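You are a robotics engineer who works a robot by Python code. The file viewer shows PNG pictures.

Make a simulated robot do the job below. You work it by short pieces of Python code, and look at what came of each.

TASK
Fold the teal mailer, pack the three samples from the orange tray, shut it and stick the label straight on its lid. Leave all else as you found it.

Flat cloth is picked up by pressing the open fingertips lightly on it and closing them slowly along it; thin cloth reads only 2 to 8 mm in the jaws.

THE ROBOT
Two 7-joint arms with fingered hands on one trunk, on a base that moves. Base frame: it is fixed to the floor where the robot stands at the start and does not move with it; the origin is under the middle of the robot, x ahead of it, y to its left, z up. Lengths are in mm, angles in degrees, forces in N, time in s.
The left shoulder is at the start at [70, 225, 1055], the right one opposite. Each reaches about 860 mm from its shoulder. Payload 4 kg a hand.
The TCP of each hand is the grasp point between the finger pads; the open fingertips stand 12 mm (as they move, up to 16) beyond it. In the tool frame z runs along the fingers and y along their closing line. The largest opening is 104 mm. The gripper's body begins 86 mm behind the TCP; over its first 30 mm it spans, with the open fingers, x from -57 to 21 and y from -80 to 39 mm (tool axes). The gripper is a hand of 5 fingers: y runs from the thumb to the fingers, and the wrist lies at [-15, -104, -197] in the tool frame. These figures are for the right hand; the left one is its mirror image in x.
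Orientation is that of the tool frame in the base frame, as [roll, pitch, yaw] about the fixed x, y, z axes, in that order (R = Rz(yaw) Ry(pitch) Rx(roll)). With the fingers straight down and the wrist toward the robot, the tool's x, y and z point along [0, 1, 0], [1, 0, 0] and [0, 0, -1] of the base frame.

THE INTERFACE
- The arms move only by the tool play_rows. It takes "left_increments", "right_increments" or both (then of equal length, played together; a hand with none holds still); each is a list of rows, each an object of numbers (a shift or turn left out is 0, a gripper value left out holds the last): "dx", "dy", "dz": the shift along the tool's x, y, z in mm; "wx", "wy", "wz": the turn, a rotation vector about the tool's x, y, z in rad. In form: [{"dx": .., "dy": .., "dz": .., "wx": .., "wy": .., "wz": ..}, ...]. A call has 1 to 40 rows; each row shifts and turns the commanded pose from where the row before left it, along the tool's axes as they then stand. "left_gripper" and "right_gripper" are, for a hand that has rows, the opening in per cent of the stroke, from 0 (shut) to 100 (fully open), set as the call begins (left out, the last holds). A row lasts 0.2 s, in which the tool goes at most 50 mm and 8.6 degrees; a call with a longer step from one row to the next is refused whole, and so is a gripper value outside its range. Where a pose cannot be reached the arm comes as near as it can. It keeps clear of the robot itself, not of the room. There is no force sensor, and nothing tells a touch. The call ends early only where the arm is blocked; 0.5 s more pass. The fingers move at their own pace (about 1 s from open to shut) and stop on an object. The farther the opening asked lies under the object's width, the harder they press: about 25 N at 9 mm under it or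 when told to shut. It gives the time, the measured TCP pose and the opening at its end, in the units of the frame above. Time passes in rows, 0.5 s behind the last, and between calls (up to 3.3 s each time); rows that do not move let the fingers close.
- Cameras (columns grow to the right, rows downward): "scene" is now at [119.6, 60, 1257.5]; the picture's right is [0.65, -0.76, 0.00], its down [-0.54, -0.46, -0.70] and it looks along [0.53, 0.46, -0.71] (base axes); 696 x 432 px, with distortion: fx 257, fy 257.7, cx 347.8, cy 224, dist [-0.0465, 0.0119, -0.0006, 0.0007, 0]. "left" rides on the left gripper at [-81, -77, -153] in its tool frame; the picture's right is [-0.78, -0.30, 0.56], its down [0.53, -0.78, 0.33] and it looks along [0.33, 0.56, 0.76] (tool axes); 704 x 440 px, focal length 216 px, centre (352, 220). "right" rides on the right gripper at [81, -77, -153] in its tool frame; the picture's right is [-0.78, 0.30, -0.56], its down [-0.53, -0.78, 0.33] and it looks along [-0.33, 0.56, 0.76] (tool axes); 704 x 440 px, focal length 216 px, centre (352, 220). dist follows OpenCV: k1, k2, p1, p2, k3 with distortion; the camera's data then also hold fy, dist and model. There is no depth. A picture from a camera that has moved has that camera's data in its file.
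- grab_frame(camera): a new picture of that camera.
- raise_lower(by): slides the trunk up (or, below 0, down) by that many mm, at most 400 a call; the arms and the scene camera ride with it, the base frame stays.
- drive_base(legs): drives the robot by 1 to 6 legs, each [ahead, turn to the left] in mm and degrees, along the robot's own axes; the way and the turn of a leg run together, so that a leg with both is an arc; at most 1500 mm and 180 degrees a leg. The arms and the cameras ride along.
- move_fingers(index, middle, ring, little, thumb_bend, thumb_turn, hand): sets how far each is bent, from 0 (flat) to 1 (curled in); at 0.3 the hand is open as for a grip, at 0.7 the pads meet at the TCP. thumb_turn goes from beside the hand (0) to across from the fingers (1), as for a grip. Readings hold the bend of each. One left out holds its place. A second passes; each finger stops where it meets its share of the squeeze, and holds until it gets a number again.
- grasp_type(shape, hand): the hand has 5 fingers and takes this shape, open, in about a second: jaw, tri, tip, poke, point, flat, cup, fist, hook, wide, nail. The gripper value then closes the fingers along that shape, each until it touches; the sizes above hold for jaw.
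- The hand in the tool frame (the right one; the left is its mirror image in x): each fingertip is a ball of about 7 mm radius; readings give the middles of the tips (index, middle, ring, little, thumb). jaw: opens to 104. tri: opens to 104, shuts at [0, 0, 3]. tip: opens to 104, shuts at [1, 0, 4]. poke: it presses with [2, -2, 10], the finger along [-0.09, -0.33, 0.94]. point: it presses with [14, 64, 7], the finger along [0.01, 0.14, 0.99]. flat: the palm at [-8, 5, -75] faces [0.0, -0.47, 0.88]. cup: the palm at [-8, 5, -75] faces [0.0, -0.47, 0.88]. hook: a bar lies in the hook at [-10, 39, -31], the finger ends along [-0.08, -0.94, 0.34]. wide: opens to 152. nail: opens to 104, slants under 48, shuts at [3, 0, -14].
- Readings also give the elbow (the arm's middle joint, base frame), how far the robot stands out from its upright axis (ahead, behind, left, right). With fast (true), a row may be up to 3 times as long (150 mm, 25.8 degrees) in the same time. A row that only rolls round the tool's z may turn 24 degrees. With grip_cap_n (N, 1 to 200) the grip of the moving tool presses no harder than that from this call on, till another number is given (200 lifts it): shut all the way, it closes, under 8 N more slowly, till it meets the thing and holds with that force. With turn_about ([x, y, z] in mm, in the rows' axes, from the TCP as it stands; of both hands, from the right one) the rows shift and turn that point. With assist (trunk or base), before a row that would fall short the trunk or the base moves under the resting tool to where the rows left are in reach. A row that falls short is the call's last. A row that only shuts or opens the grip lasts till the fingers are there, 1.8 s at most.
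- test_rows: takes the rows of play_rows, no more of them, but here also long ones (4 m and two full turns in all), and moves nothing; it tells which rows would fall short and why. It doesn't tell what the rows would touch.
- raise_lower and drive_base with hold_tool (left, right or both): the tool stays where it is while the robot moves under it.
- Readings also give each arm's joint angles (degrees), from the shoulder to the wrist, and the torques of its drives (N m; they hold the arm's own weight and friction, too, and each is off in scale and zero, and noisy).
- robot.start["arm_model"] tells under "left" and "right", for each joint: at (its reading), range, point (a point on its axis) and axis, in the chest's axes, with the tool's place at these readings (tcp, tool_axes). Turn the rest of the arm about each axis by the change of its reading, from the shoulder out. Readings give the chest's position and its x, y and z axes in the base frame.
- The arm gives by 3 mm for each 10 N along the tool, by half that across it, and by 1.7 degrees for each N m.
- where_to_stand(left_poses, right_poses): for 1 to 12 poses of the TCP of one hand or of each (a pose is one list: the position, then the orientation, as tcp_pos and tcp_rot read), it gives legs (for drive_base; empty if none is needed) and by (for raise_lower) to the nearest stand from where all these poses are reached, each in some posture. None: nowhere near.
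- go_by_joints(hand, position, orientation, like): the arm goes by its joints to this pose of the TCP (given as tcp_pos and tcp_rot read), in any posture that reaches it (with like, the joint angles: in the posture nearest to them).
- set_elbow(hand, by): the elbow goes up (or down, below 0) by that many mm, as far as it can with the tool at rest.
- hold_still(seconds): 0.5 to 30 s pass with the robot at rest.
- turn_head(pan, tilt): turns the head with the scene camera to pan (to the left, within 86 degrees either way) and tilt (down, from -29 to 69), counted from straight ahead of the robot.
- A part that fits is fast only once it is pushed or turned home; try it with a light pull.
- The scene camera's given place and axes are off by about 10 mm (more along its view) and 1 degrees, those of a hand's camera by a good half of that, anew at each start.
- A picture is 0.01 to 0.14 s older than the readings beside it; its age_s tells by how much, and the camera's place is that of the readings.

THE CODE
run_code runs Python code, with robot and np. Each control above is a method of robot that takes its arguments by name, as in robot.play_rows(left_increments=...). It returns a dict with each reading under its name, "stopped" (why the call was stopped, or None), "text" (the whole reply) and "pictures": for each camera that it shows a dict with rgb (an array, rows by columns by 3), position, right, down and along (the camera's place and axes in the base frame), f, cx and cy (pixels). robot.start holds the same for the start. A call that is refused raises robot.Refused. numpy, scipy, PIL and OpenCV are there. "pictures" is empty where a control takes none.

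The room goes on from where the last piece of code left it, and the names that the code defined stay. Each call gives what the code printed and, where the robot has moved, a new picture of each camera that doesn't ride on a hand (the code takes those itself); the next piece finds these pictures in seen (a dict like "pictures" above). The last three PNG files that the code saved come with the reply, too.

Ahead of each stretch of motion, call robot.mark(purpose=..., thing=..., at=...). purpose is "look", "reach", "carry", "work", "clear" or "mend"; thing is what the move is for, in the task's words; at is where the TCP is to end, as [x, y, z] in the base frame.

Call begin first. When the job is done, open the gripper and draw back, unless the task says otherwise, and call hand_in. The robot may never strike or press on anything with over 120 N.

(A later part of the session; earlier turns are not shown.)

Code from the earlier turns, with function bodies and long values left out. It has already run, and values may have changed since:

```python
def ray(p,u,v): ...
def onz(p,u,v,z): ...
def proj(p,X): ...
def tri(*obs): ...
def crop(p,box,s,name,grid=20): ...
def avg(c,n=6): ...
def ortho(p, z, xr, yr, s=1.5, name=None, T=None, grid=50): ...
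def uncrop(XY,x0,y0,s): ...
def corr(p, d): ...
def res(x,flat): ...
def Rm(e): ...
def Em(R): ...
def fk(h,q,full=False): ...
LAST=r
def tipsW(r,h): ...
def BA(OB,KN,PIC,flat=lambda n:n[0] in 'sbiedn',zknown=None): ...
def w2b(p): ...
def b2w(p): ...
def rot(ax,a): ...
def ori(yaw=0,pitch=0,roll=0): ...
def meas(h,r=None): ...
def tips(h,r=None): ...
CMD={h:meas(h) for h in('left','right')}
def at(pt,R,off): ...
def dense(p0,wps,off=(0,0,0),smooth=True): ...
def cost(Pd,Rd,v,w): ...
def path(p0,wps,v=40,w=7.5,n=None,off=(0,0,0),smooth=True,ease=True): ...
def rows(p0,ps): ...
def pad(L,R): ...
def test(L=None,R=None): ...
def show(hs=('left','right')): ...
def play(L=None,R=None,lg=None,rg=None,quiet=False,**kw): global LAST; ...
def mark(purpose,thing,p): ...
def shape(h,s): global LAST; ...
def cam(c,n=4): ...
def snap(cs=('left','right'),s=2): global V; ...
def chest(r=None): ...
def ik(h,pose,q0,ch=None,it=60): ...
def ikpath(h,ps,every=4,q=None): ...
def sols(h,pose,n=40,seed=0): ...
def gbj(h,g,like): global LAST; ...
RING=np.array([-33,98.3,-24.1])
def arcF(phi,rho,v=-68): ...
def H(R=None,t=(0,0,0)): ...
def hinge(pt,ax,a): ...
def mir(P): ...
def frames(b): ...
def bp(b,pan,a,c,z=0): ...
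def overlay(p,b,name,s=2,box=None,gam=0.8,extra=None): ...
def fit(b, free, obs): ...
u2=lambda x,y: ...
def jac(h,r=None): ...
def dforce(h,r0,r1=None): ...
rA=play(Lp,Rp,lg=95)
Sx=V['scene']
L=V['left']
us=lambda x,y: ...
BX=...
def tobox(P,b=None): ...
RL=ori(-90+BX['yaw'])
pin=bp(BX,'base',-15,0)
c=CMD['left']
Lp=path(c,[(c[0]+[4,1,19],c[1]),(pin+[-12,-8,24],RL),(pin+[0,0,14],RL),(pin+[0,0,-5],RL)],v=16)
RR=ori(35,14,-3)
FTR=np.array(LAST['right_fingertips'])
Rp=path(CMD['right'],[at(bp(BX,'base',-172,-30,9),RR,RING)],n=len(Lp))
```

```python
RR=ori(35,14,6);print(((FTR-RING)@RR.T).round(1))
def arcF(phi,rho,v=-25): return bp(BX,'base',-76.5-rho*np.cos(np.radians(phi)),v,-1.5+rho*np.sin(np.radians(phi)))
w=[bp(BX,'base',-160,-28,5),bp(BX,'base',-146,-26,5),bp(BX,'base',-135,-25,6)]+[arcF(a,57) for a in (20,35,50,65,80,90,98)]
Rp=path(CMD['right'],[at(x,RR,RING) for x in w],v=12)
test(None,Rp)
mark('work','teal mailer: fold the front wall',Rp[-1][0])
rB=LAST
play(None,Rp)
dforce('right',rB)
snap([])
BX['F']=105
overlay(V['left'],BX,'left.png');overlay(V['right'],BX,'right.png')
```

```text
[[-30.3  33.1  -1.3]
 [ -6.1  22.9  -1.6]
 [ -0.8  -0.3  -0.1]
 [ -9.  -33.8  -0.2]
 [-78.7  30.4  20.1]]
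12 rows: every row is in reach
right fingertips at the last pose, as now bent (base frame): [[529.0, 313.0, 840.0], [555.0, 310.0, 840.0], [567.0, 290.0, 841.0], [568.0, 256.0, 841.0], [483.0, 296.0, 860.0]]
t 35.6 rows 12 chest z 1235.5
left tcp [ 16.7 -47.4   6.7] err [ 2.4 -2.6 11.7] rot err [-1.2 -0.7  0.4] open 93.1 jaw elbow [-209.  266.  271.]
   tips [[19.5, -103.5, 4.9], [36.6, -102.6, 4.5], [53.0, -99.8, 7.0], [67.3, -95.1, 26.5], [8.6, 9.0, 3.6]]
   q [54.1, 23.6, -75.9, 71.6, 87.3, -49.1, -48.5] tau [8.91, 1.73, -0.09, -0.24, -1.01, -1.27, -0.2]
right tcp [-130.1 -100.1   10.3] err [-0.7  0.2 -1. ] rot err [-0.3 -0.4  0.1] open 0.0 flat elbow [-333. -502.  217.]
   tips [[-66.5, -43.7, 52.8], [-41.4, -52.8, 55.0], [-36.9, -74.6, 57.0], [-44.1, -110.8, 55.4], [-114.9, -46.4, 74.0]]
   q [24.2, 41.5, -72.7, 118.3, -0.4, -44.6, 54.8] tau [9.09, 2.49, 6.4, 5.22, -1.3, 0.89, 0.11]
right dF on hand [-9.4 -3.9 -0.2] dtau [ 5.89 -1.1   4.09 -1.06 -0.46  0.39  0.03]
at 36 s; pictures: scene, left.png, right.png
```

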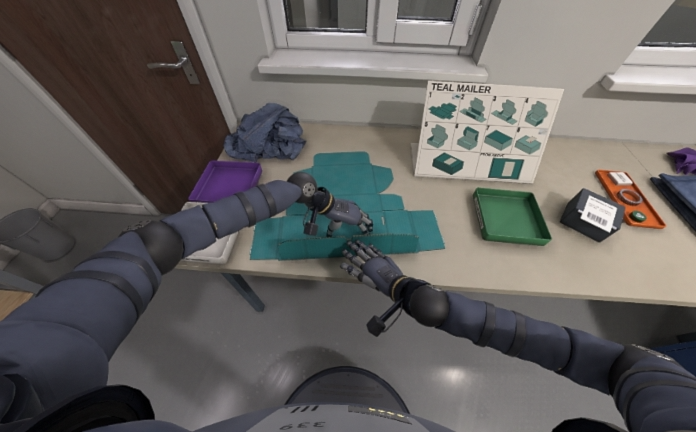

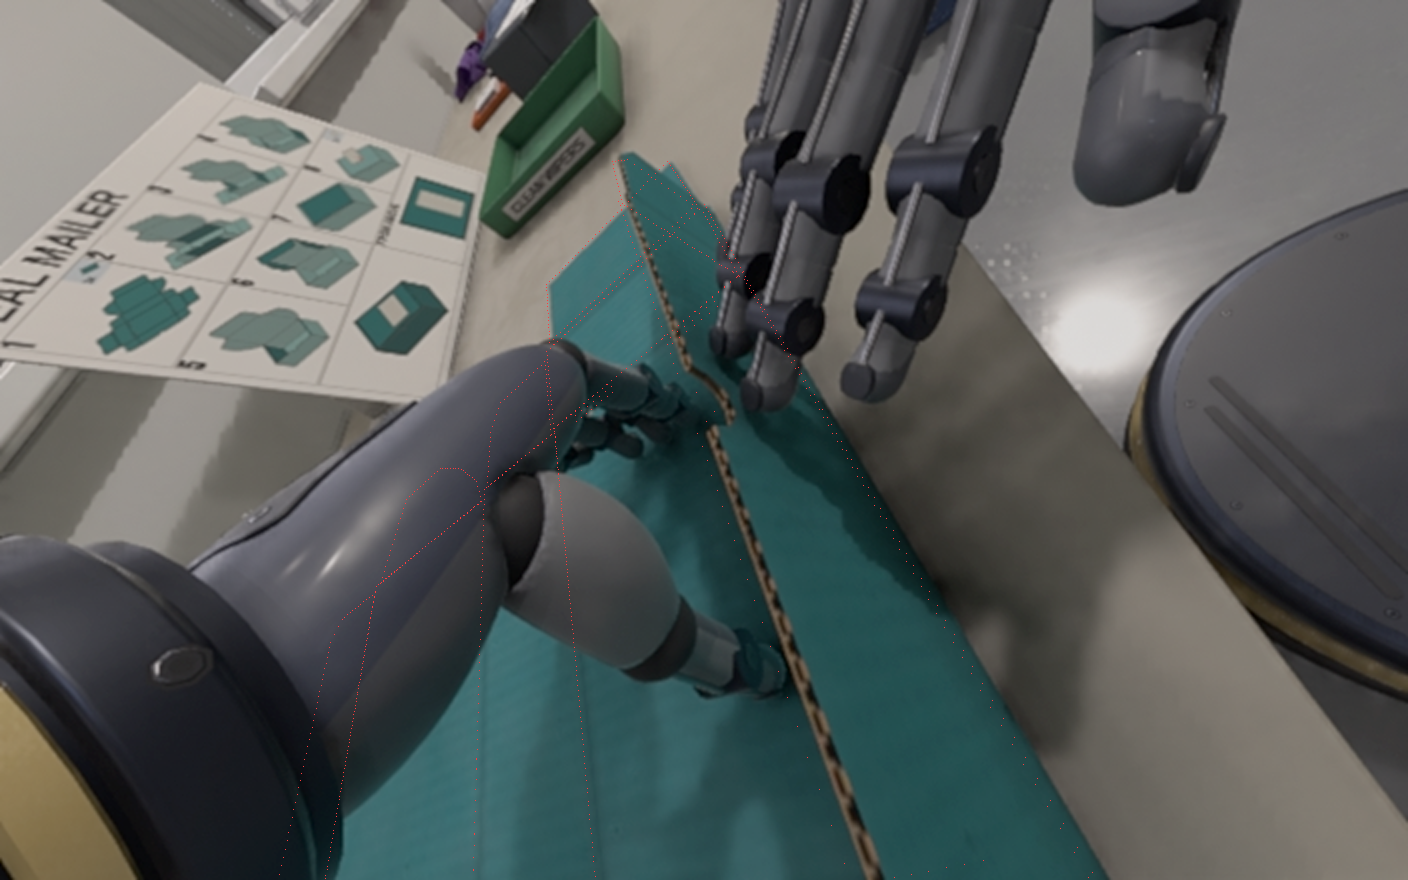

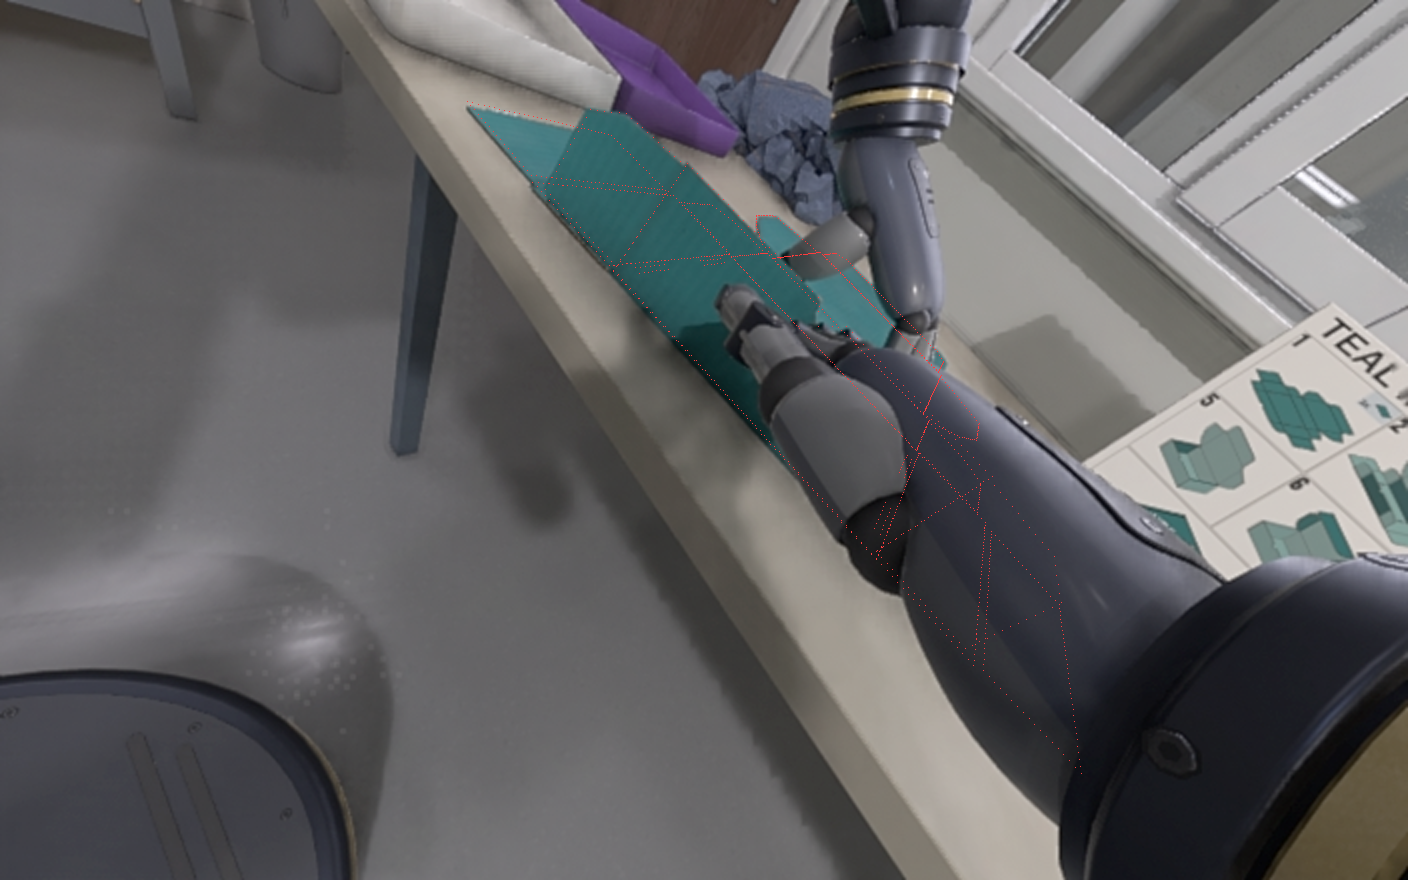

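```python
Rp=path(CMD['right'],[at(bp(BX,'base',-108,-35,52),RR,RING)],n=3)
mark('clear','teal mailer front wall',Rp[-1][0])
play(None,Rp)
snap([])
BX['F']=85
overlay(V['left'],BX,'left.png');overlay(V['right'],BX,'right.png')
```

```text
t 36.7 rows 3 chest z 1235.9
left tcp [ 16.7 -47.    7. ] err [ 2.4 -2.2 12. ] rot err [-1.2 -0.7  0.3] open 91.2 jaw elbow [-209.  266.  271.]
   tips [[19.4, -103.1, 5.2], [36.5, -102.2, 4.8], [52.9, -99.4, 7.3], [67.2, -94.8, 26.8], [8.1, 8.6, 3.8]]
   q [54.1, 23.6, -75.9, 71.6, 87.3, -49.2, -48.5] tau [8.88, 1.17, -0.32, -0.15, -1.0, -1.07, -0.22]
right tcp [-165.9 -115.4    9. ] err [1.1 0.5 0.7] rot err [-0.3 -0.4  0. ] open 0.0 flat elbow [-359. -522.  219.]
   tips [[-101.8, -58.5, 53.4], [-77.4, -69.5, 52.0], [-71.9, -93.0, 54.0], [-79.8, -125.4, 54.5], [-150.6, -61.7, 72.7]]
   q [19.0, 45.3, -73.1, 123.0, -6.9, -44.8, 58.0] tau [6.99, 3.39, 4.69, 5.53, -0.76, 0.57, 0.11]
at 40 s; pictures: scene, left.png, right.png
```

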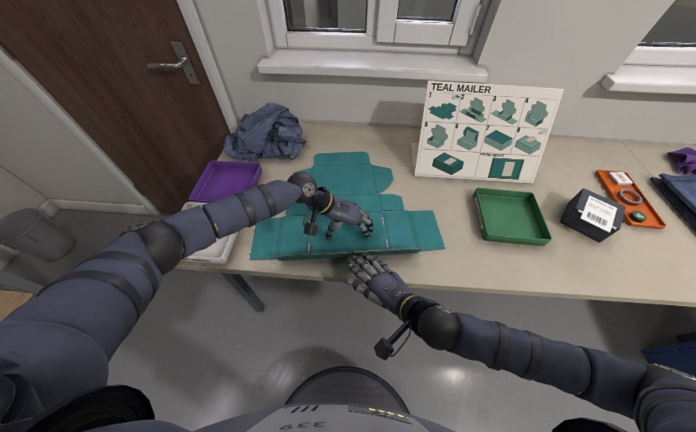

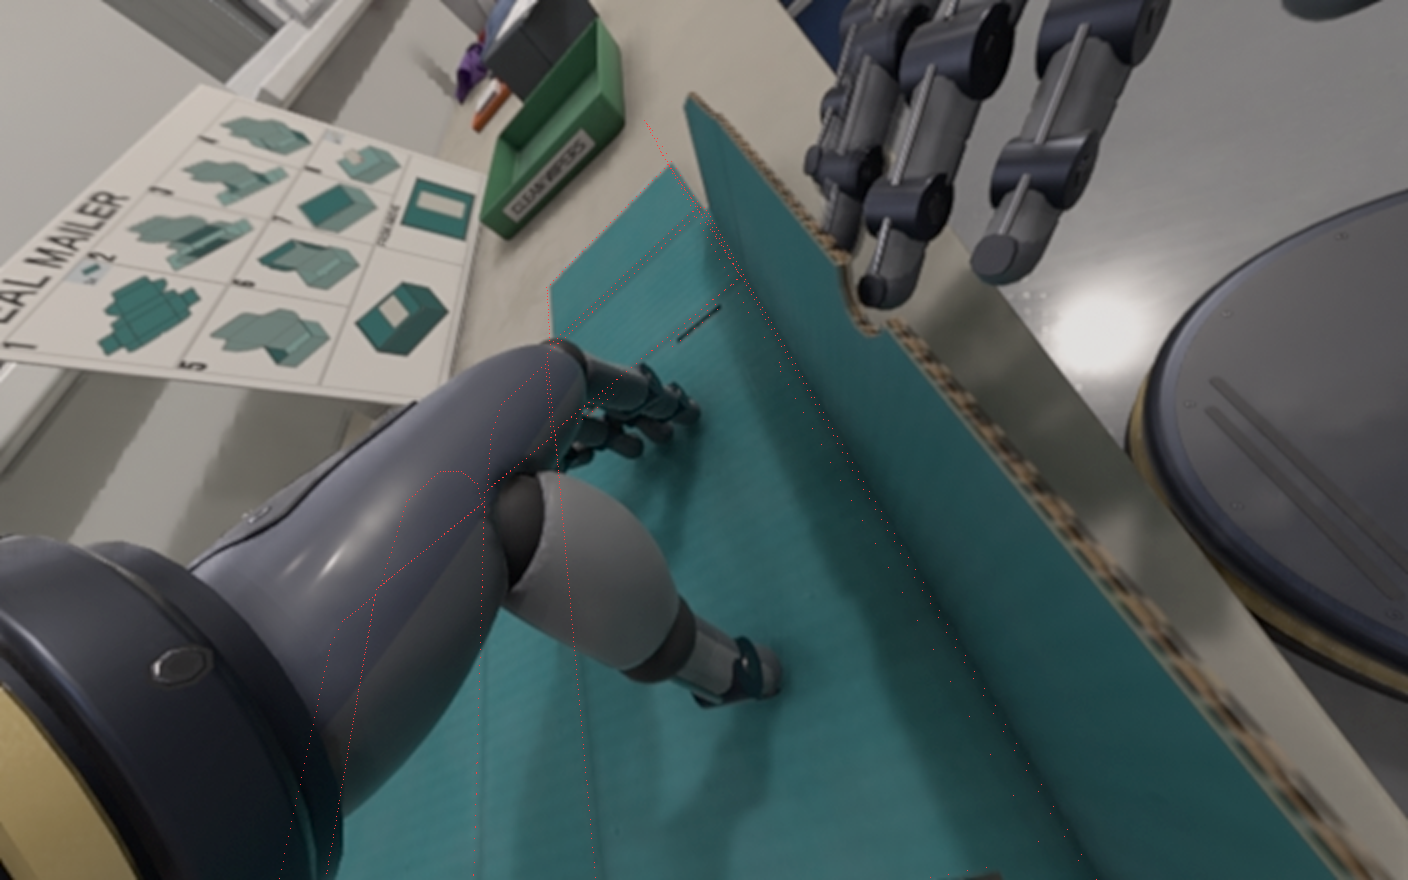

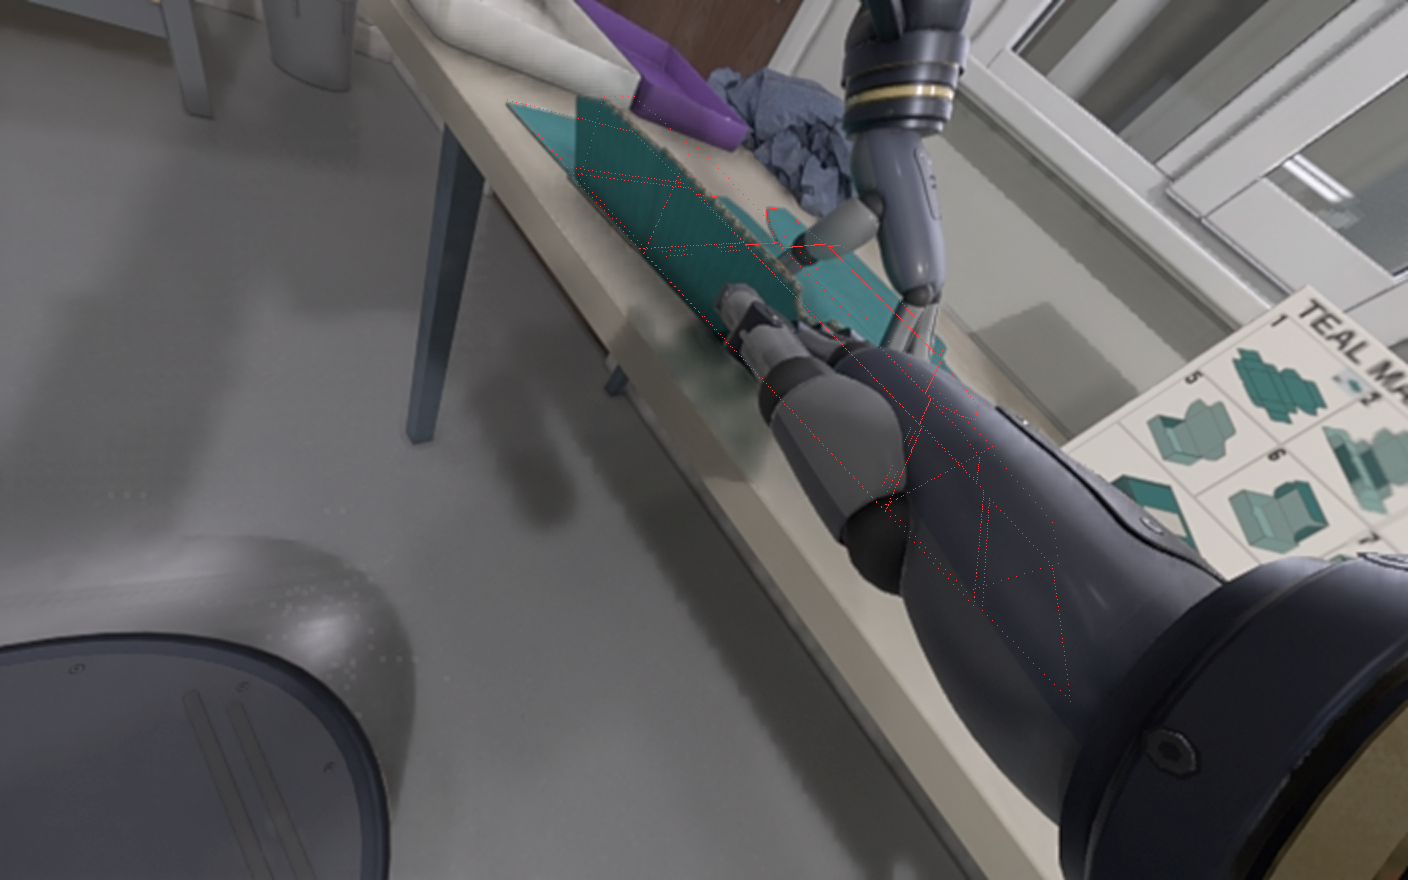

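```python
L=V['left'];Rr=V['right']
BX=fit(BX,['u','v','F'],[(L,'F',-152,11,u2(884,335)),(L,'F',-152,-11,u2(838,266)),(L,'eFR',-134,-188,u2(685,105)),(L,'iR',-70,-278,u2(671,165)),(L,'base',-40,-113.5,u2(699,324)),(Rr,'iL',-70,278,u2(506,102)),(Rr,'eFL',-134,188,u2(577,96))])
def topan(P,pan,b=None):
    T=np.linalg.inv(frames(b or BX)[pan]);return np.array(P)@T[:3,:3].T+T[:3,3]
print(topan(tips('right'),'F').round(1));print(LAST['right_fingertips'])
overlay(V['left'],BX,'left.png',4,(320,30,620,260))
```

```text
{'u': 27.3, 'v': -41.1, 'F': 68.3} res [6.1 0.3 2.7 1.2 1.5 2.7 1.7]
[[-147.3    1.6  -31.1]
 [-137.8  -12.8  -10.7]
 [-138.9  -36.8   -8.1]
 [-144.   -67.7  -19.6]
 [-183.3    5.6  -69.3]]
[[11.7, 93.4, -21.2], [-11.6, 106.3, -18.8], [-33.5, 98.0, -25.1], [-54.7, 73.8, -33.8], [39.9, 57.6, -47.5]]
at 40 s; pictures: left.png
```

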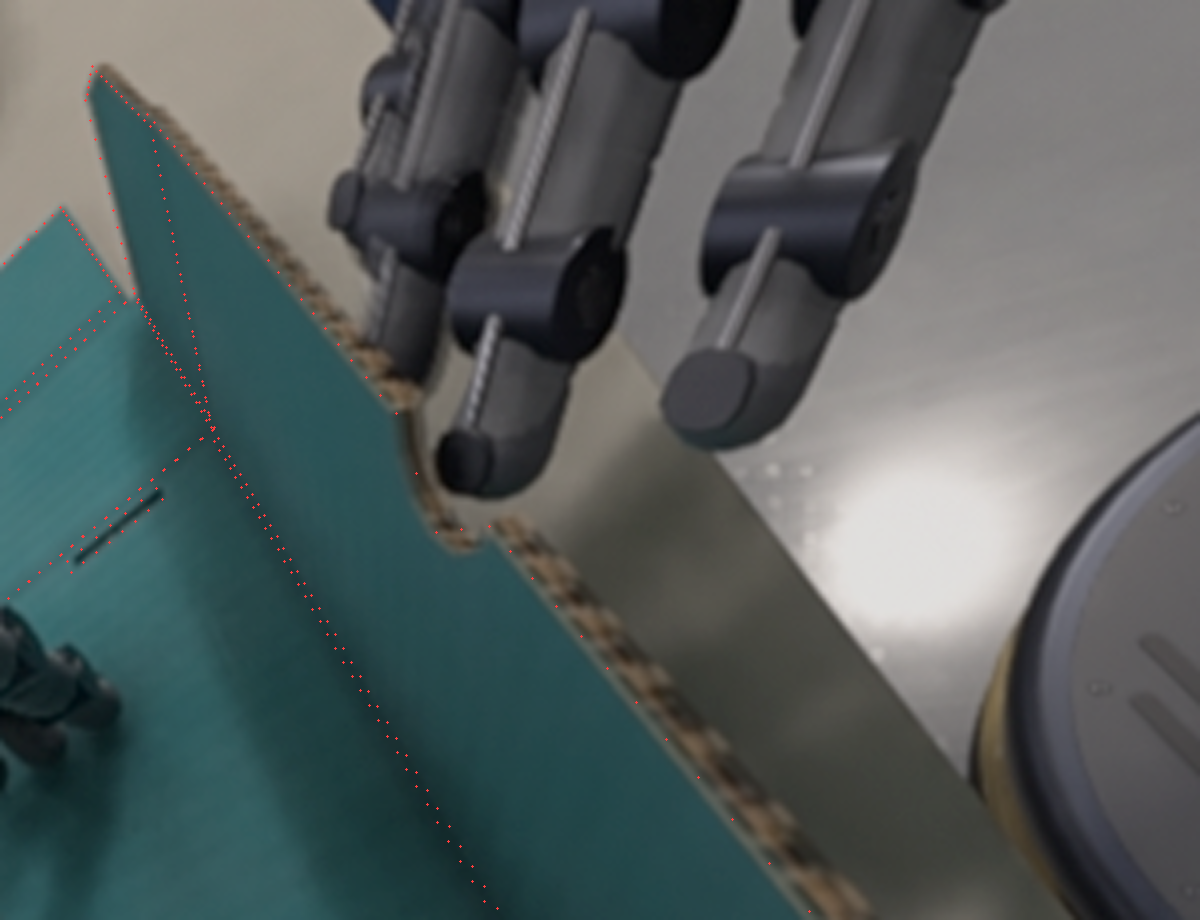

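```python
Rp=path(CMD['right'],[at(bp(BX,'base',-130,-30,36),RR,RING)],n=2)
c=CMD['left'];pin=bp(BX,'base',14,0)
Lp=[c]+path(c,[(c[0]+[2,0,22],c[1]),(pin+[-4,0,17],RL),(pin+[0,0,-5],RL)],v=16)
mark('work','teal mailer: pin its floor farther back',Lp[-1][0])
play(Lp,Rp)
snap([])
BX['F']=60
overlay(V['left'],BX,'left.png');overlay(V['right'],BX,'right.png')
```

```text
t 42.0 rows 7 chest z 1236.6
left tcp [ 43.  -42.1   5.4] err [ 1.9 -3.  10.4] rot err [-1.3 -0.6  0. ] open 93.7 jaw elbow [-198.  247.  274.]
   tips [[45.5, -98.2, 3.7], [60.5, -93.7, 3.6], [79.0, -94.7, 5.8], [93.3, -90.1, 25.2], [34.6, 15.2, 1.8]]
   q [54.9, 20.2, -73.3, 63.1, 90.5, -52.0, -55.5] tau [9.07, 1.86, 0.0, -0.35, -1.32, 0.18, -0.28]
right tcp [-192.5 -112.6   -7.6] err [-1.2  0.1  0.1] rot err [-0.3 -0.3 -0.1] open 0.0 flat elbow [-381. -520.  211.]
   tips [[-126.6, -56.4, 35.6], [-103.8, -66.9, 35.2], [-99.3, -89.3, 35.8], [-107.3, -123.6, 36.1], [-177.0, -58.9, 56.0]]
   q [14.1, 44.5, -73.1, 122.6, -12.8, -44.3, 59.5] tau [5.38, 3.66, 3.55, 6.0, -0.67, 0.7, 0.04]
at 42 s; pictures: scene, left.png, right.png
```

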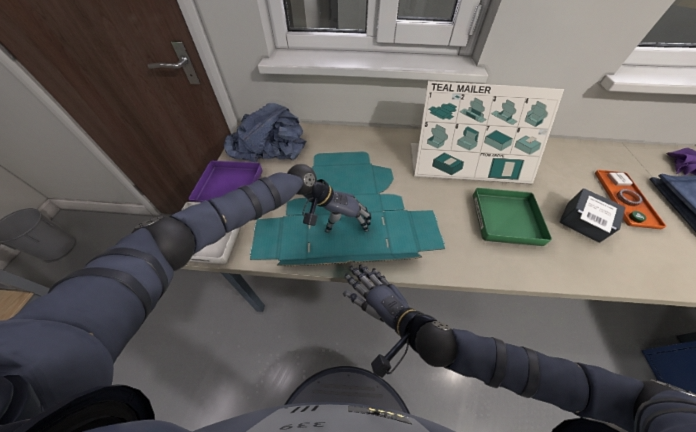

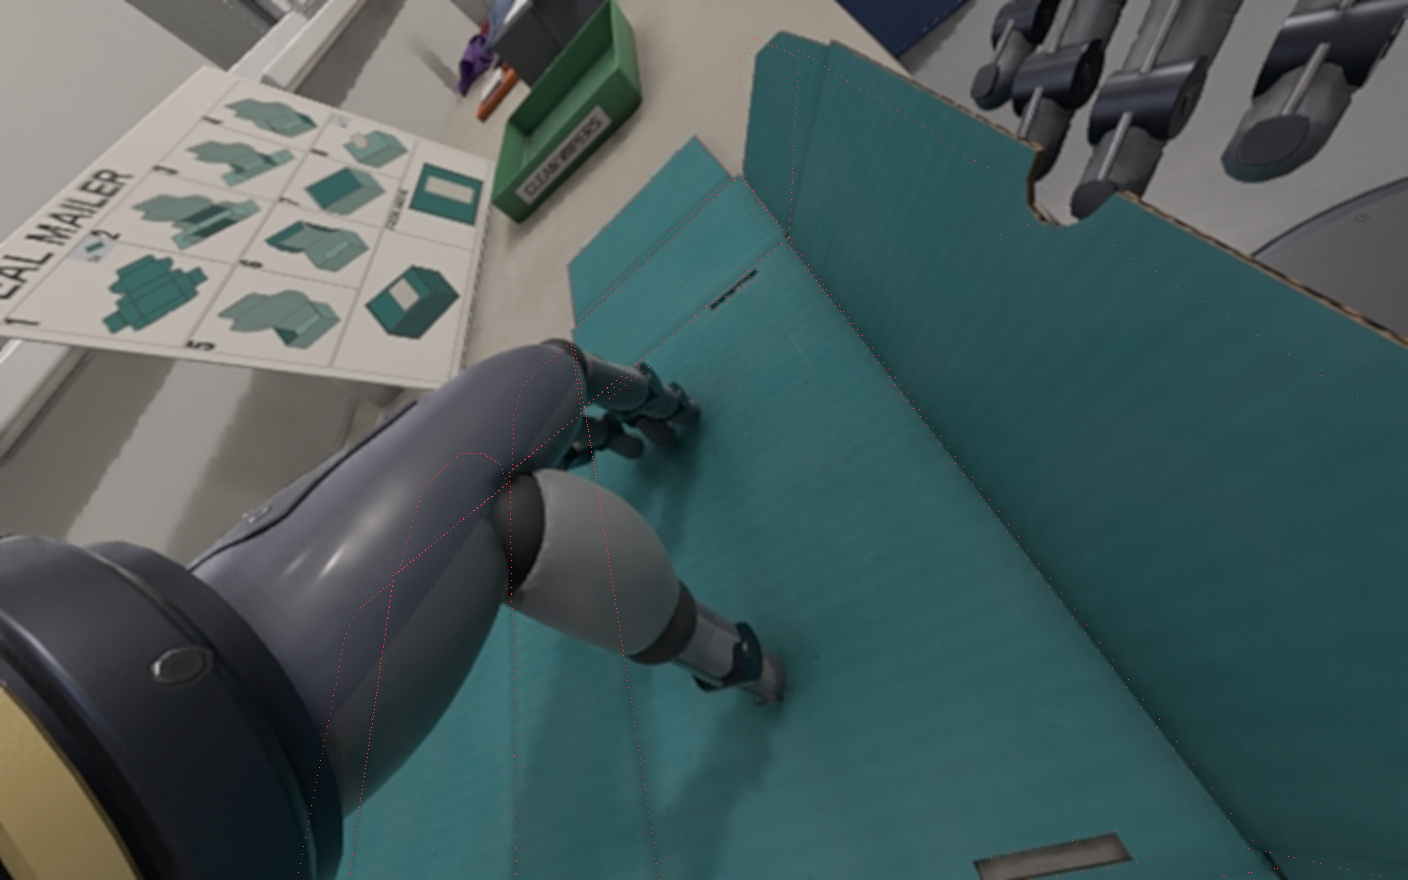

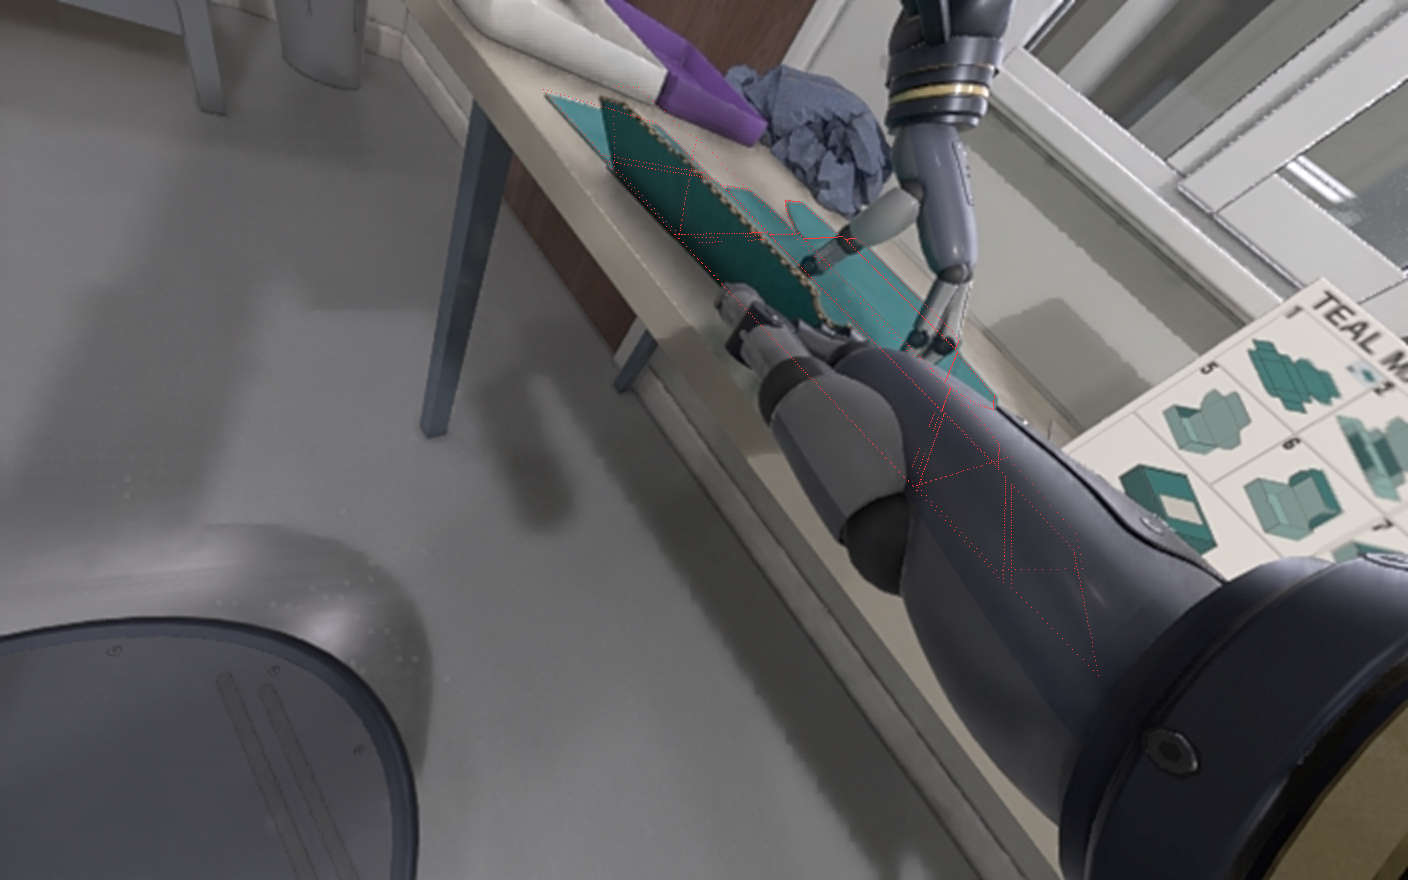

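```python
L=V['left']
BX=fit(BX,['u','v','F'],[(L,'F',-152,11,u2(1117,194)),(L,'F',-152,-11,u2(1033,150)),(L,'F',-152,-117,u2(831,42)),(L,'iR',-70,-278,u2(696,136)),(L,'base',-40,-113.5,u2(733,290)),(L,'base',-40,113.5,u2(1053,861))])
w=[arcF(a,57) for a in (45,60,75,90,105,118,130)]
Rp=path(CMD['right'],[at(x,RR,RING) for x in w],v=14)
test(None,Rp)
mark('work','teal mailer: crease the front wall',Rp[-1][0])
rB=LAST
play(None,Rp)
snap([])
BX['F']=135
overlay(V['left'],BX,'left.png');overlay(V['right'],BX,'right.png')
```

```text
{'u': 26.0, 'v': -41.6, 'F': 51.3} res [1.  2.3 0.3 1.2 1.7 1.4]
8 rows: every row is in reach
right fingertips at the last pose, as now bent (base frame): [[552.0, 326.0, 829.0], [577.0, 323.0, 827.0], [589.0, 303.0, 828.0], [591.0, 268.0, 828.0], [505.0, 309.0, 848.0]]
t 44.3 rows 8 chest z 1235.0
left tcp [ 42.9 -40.9   7.2] err [ 1.7 -1.8 12.2] rot err [-1.2 -0.7  0.1] open 93.4 jaw elbow [-200.  248.  273.]
   tips [[45.4, -97.0, 5.4], [63.8, -98.6, 5.5], [78.9, -93.4, 7.5], [93.2, -88.8, 27.0], [34.3, 16.4, 3.7]]
   q [55.1, 20.2, -73.3, 63.1, 90.3, -51.9, -55.3] tau [8.19, 0.83, -0.07, 0.16, -0.94, -0.45, -0.24]
right tcp [-104.9  -93.5    1.6] err [-0.8  1.6  3.1] rot err [ 0.  -0.8  0.2] open 0.0 flat elbow [-321. -492.  212.]
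   tips [[-39.7, -37.1, 45.7], [-16.9, -47.5, 45.5], [-11.1, -70.1, 50.5], [-20.0, -104.3, 46.0], [-90.3, -40.1, 65.6]]
   q [26.7, 39.0, -73.2, 112.6, 1.1, -41.5, 54.3] tau [8.15, 3.27, 5.59, 4.65, -0.79, 0.51, 0.19]
at 44 s; pictures: scene, left.png, right.png
```

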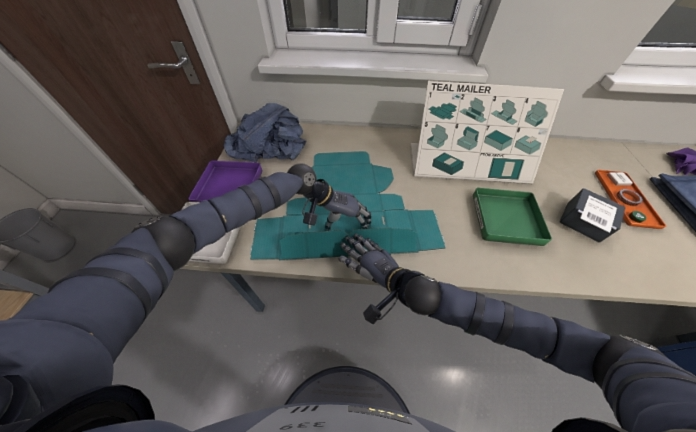

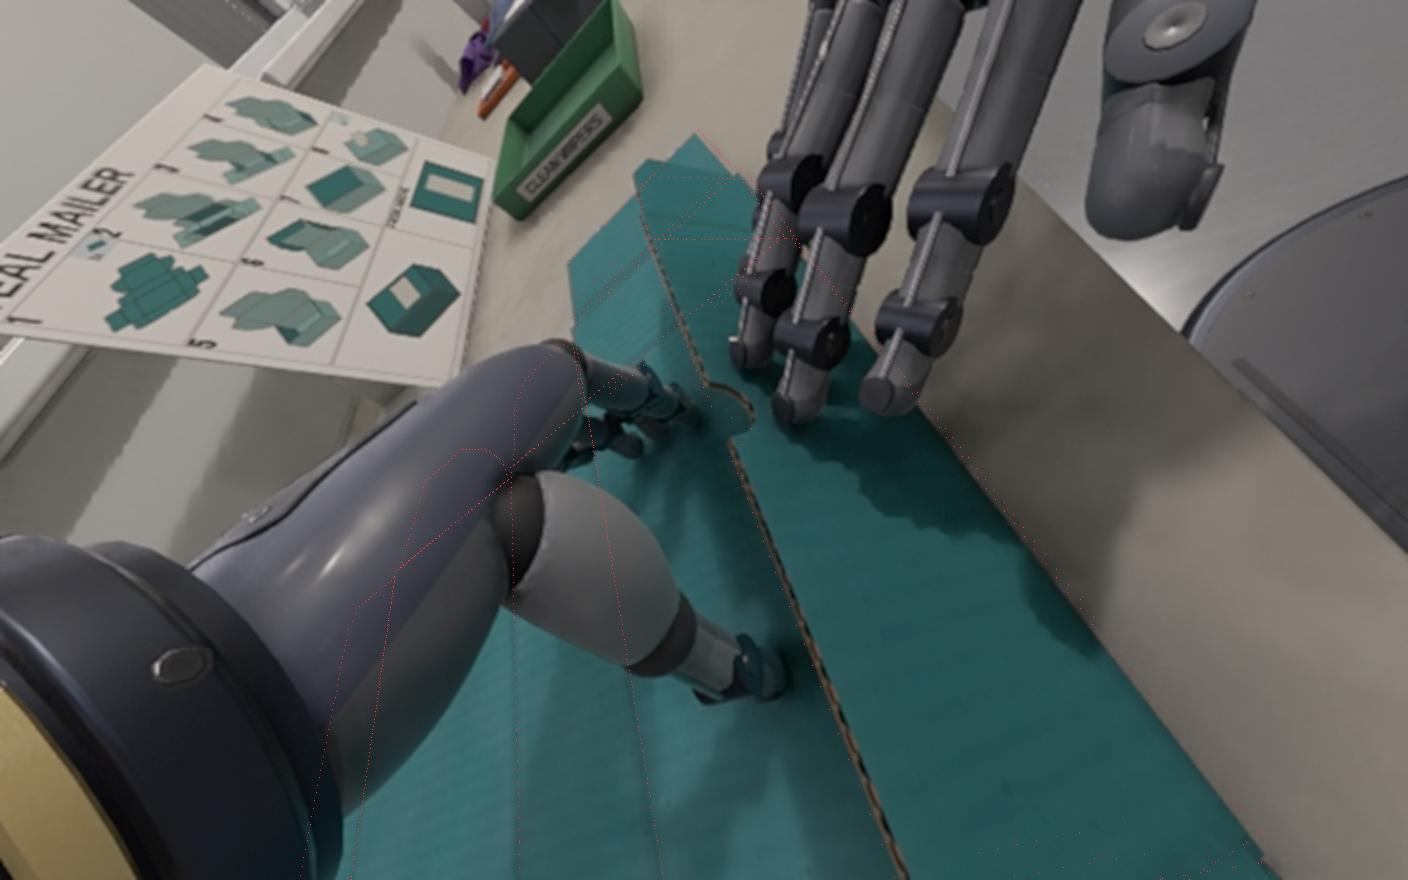

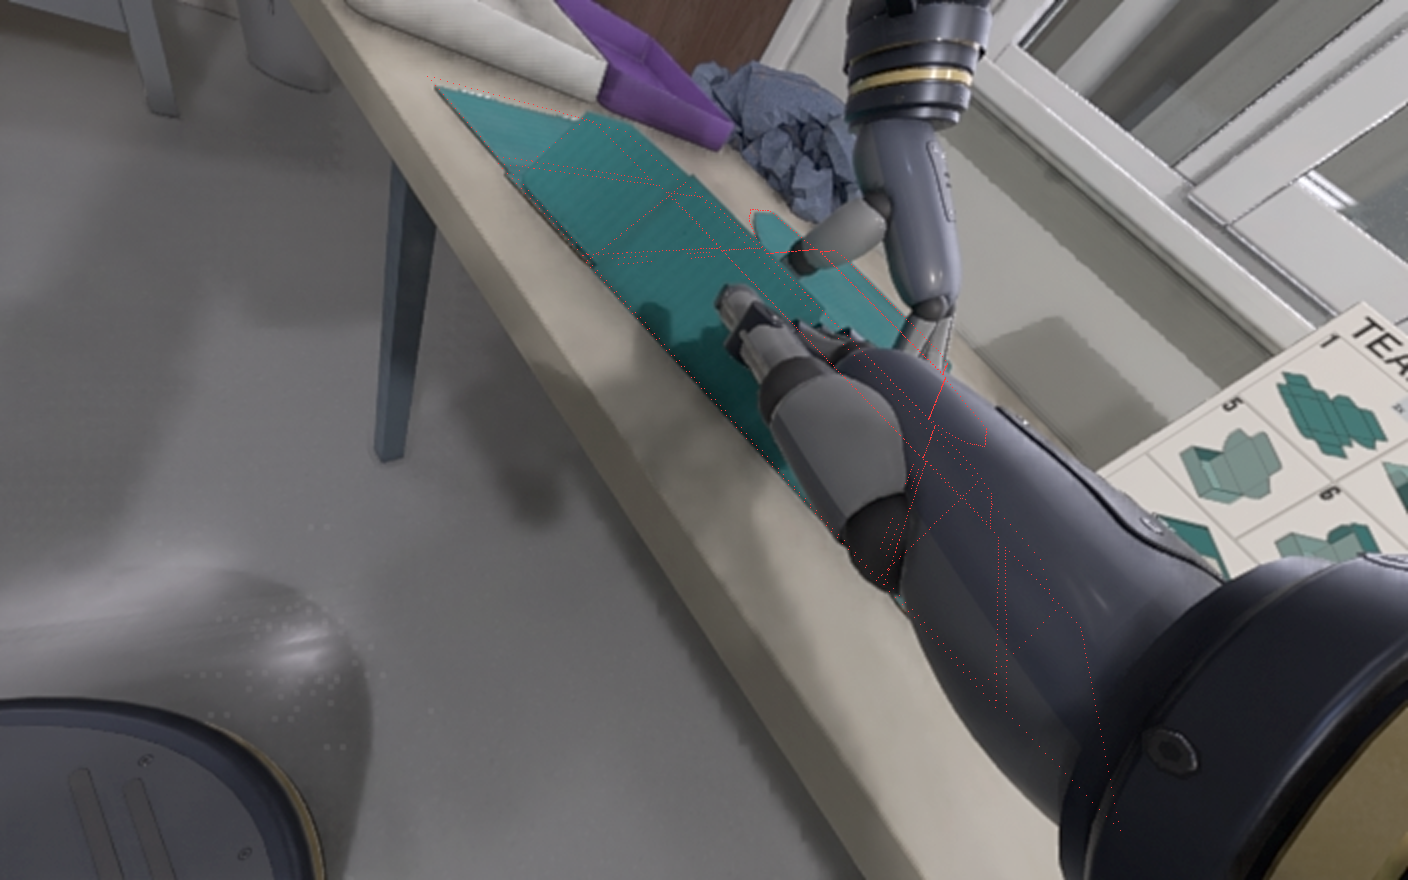

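```python
L=V['left'];Rr=V['right']
BX=fit(BX,['u','v','F','eFL','eFR'],[(L,'F',-152,11,u2(729,440)),(L,'F',-152,-11,u2(703,380)),(L,'iR',-70,-278,u2(694,132)),(L,'iR',70,-278,u2(568,266)),(L,'eFR',-134,-188,u2(646,160)),(L,'eFR',-147,-166,u2(633,180)),(Rr,'iL',-70,278,u2(436,88)),(Rr,'eFL',-134,188,u2(587,113)),(Rr,'F',-152,117,u2(694,176)),(Rr,'F',-152,11,u2(823,313))])
overlay(V['left'],BX,'left.png');overlay(V['right'],BX,'right.png',4,(200,20,480,220))
print(topan(tips('right'),'F').round(1));print(LAST['right_fingertips'])
```

```text
{'u': 29.5, 'v': -45.8, 'F': 128.9, 'eFL': -2.5, 'eFR': -0.7} res [2.6 1.4 1.4 3.3 1.3 2.4 3.1 0.5 1.2 2.1]
[[-119.1   18.7  -23.9]
 [-132.1    5.1   -7.4]
 [-137.6  -18.1   -8.7]
 [-125.3  -50.6  -16.5]
 [-102.9   23.2  -75.7]]
[[10.3, 94.1, -20.1], [-11.6, 106.3, -18.8], [-32.6, 99.5, -27.9], [-55.0, 72.2, -32.5], [39.9, 57.6, -47.5]]
at 44 s; pictures: left.png, right.png
```

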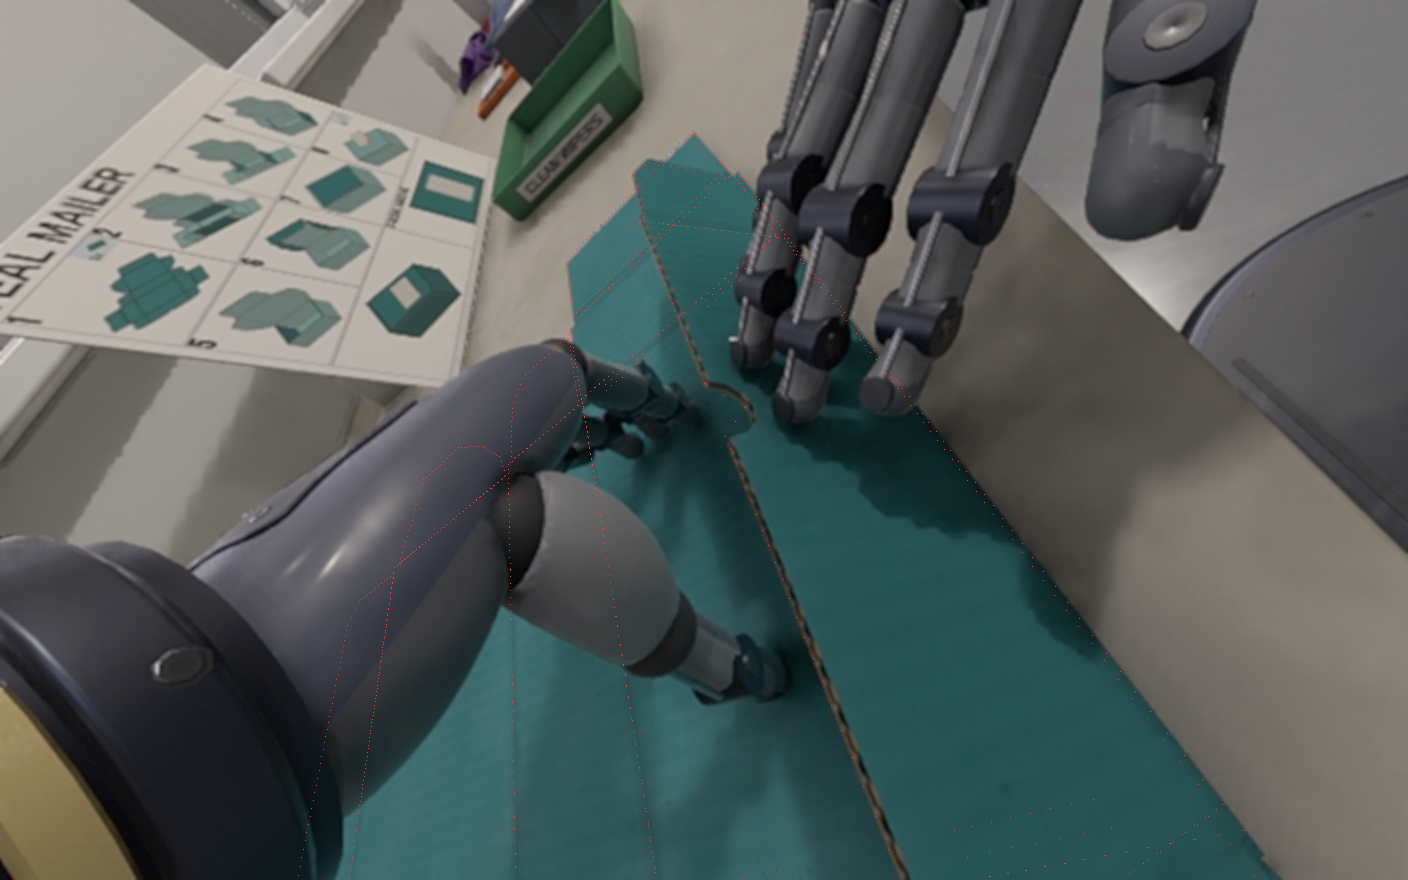

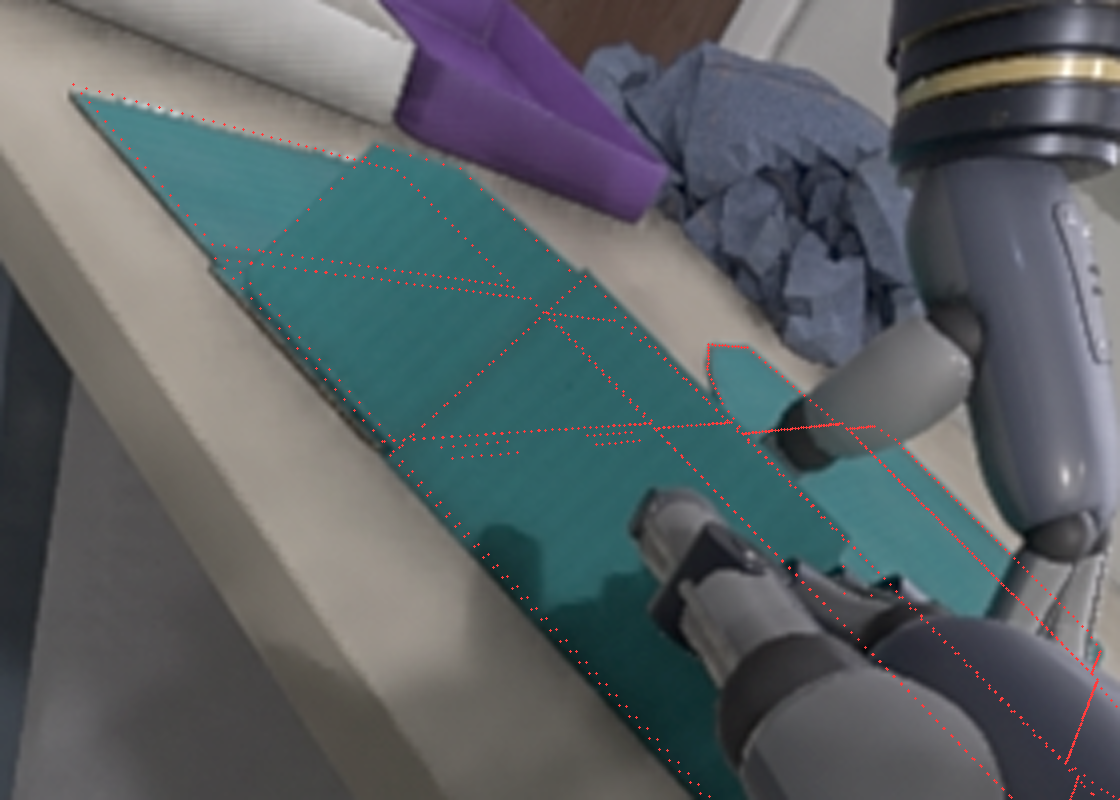

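```python
BX.update(u=28,v=-43,eFL=0,eFR=0)
w=[arcF(a,56) for a in (140,150,160)]
Rp=path(CMD['right'],[at(x,RR,RING) for x in w],v=9)
mark('work','teal mailer: crease the front wall',Rp[-1][0])
rB=LAST
play(None,Rp);dforce('right',rB)
snap([])
BX['F']=158
overlay(V['left'],BX,'left.png');overlay(V['right'],BX,'right.png')
print(LAST['right_fingertips'])
```

```text
t 45.8 rows 5 chest z 1236.2
left tcp [ 43.4 -42.4   5.3] err [ 2.3 -3.4 10.3] rot err [-1.2 -1.1  0.4] open 92.7 jaw elbow [-201.  248.  270.]
   tips [[46.3, -98.5, 3.6], [64.8, -98.2, 2.6], [79.8, -94.8, 5.9], [93.9, -90.1, 25.5], [36.2, 13.2, 1.7]]
   q [54.9, 20.1, -73.3, 62.9, 90.3, -51.6, -55.4] tau [8.86, 0.61, -0.56, 0.19, -0.76, -2.01, -0.03]
right tcp [-88.5 -92.1 -17.7] err [-2.2  2.   8.3] rot err [ 1.3 -3.4  0.6] open 0.0 flat elbow [-325. -485.  202.]
   tips [[-25.9, -36.3, 30.6], [-4.0, -44.9, 33.7], [3.3, -67.9, 37.0], [-5.7, -103.3, 30.3], [-77.3, -40.1, 48.1]]
   q [25.0, 37.2, -71.7, 106.6, -2.6, -35.1, 54.5] tau [7.56, 4.82, 5.1, -1.0, 0.03, -1.17, 0.43]
right dF on hand [-7.1 -2.5 13.8] dtau [-0.59  1.55 -0.49 -5.65  0.82 -1.68  0.24]
[[10.3, 94.1, -20.1], [-9.5, 107.2, -20.9], [-31.8, 101.0, -28.4], [-55.0, 72.2, -32.5], [39.9, 57.6, -47.5]]
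at 46 s; pictures: scene, left.png, right.png
```

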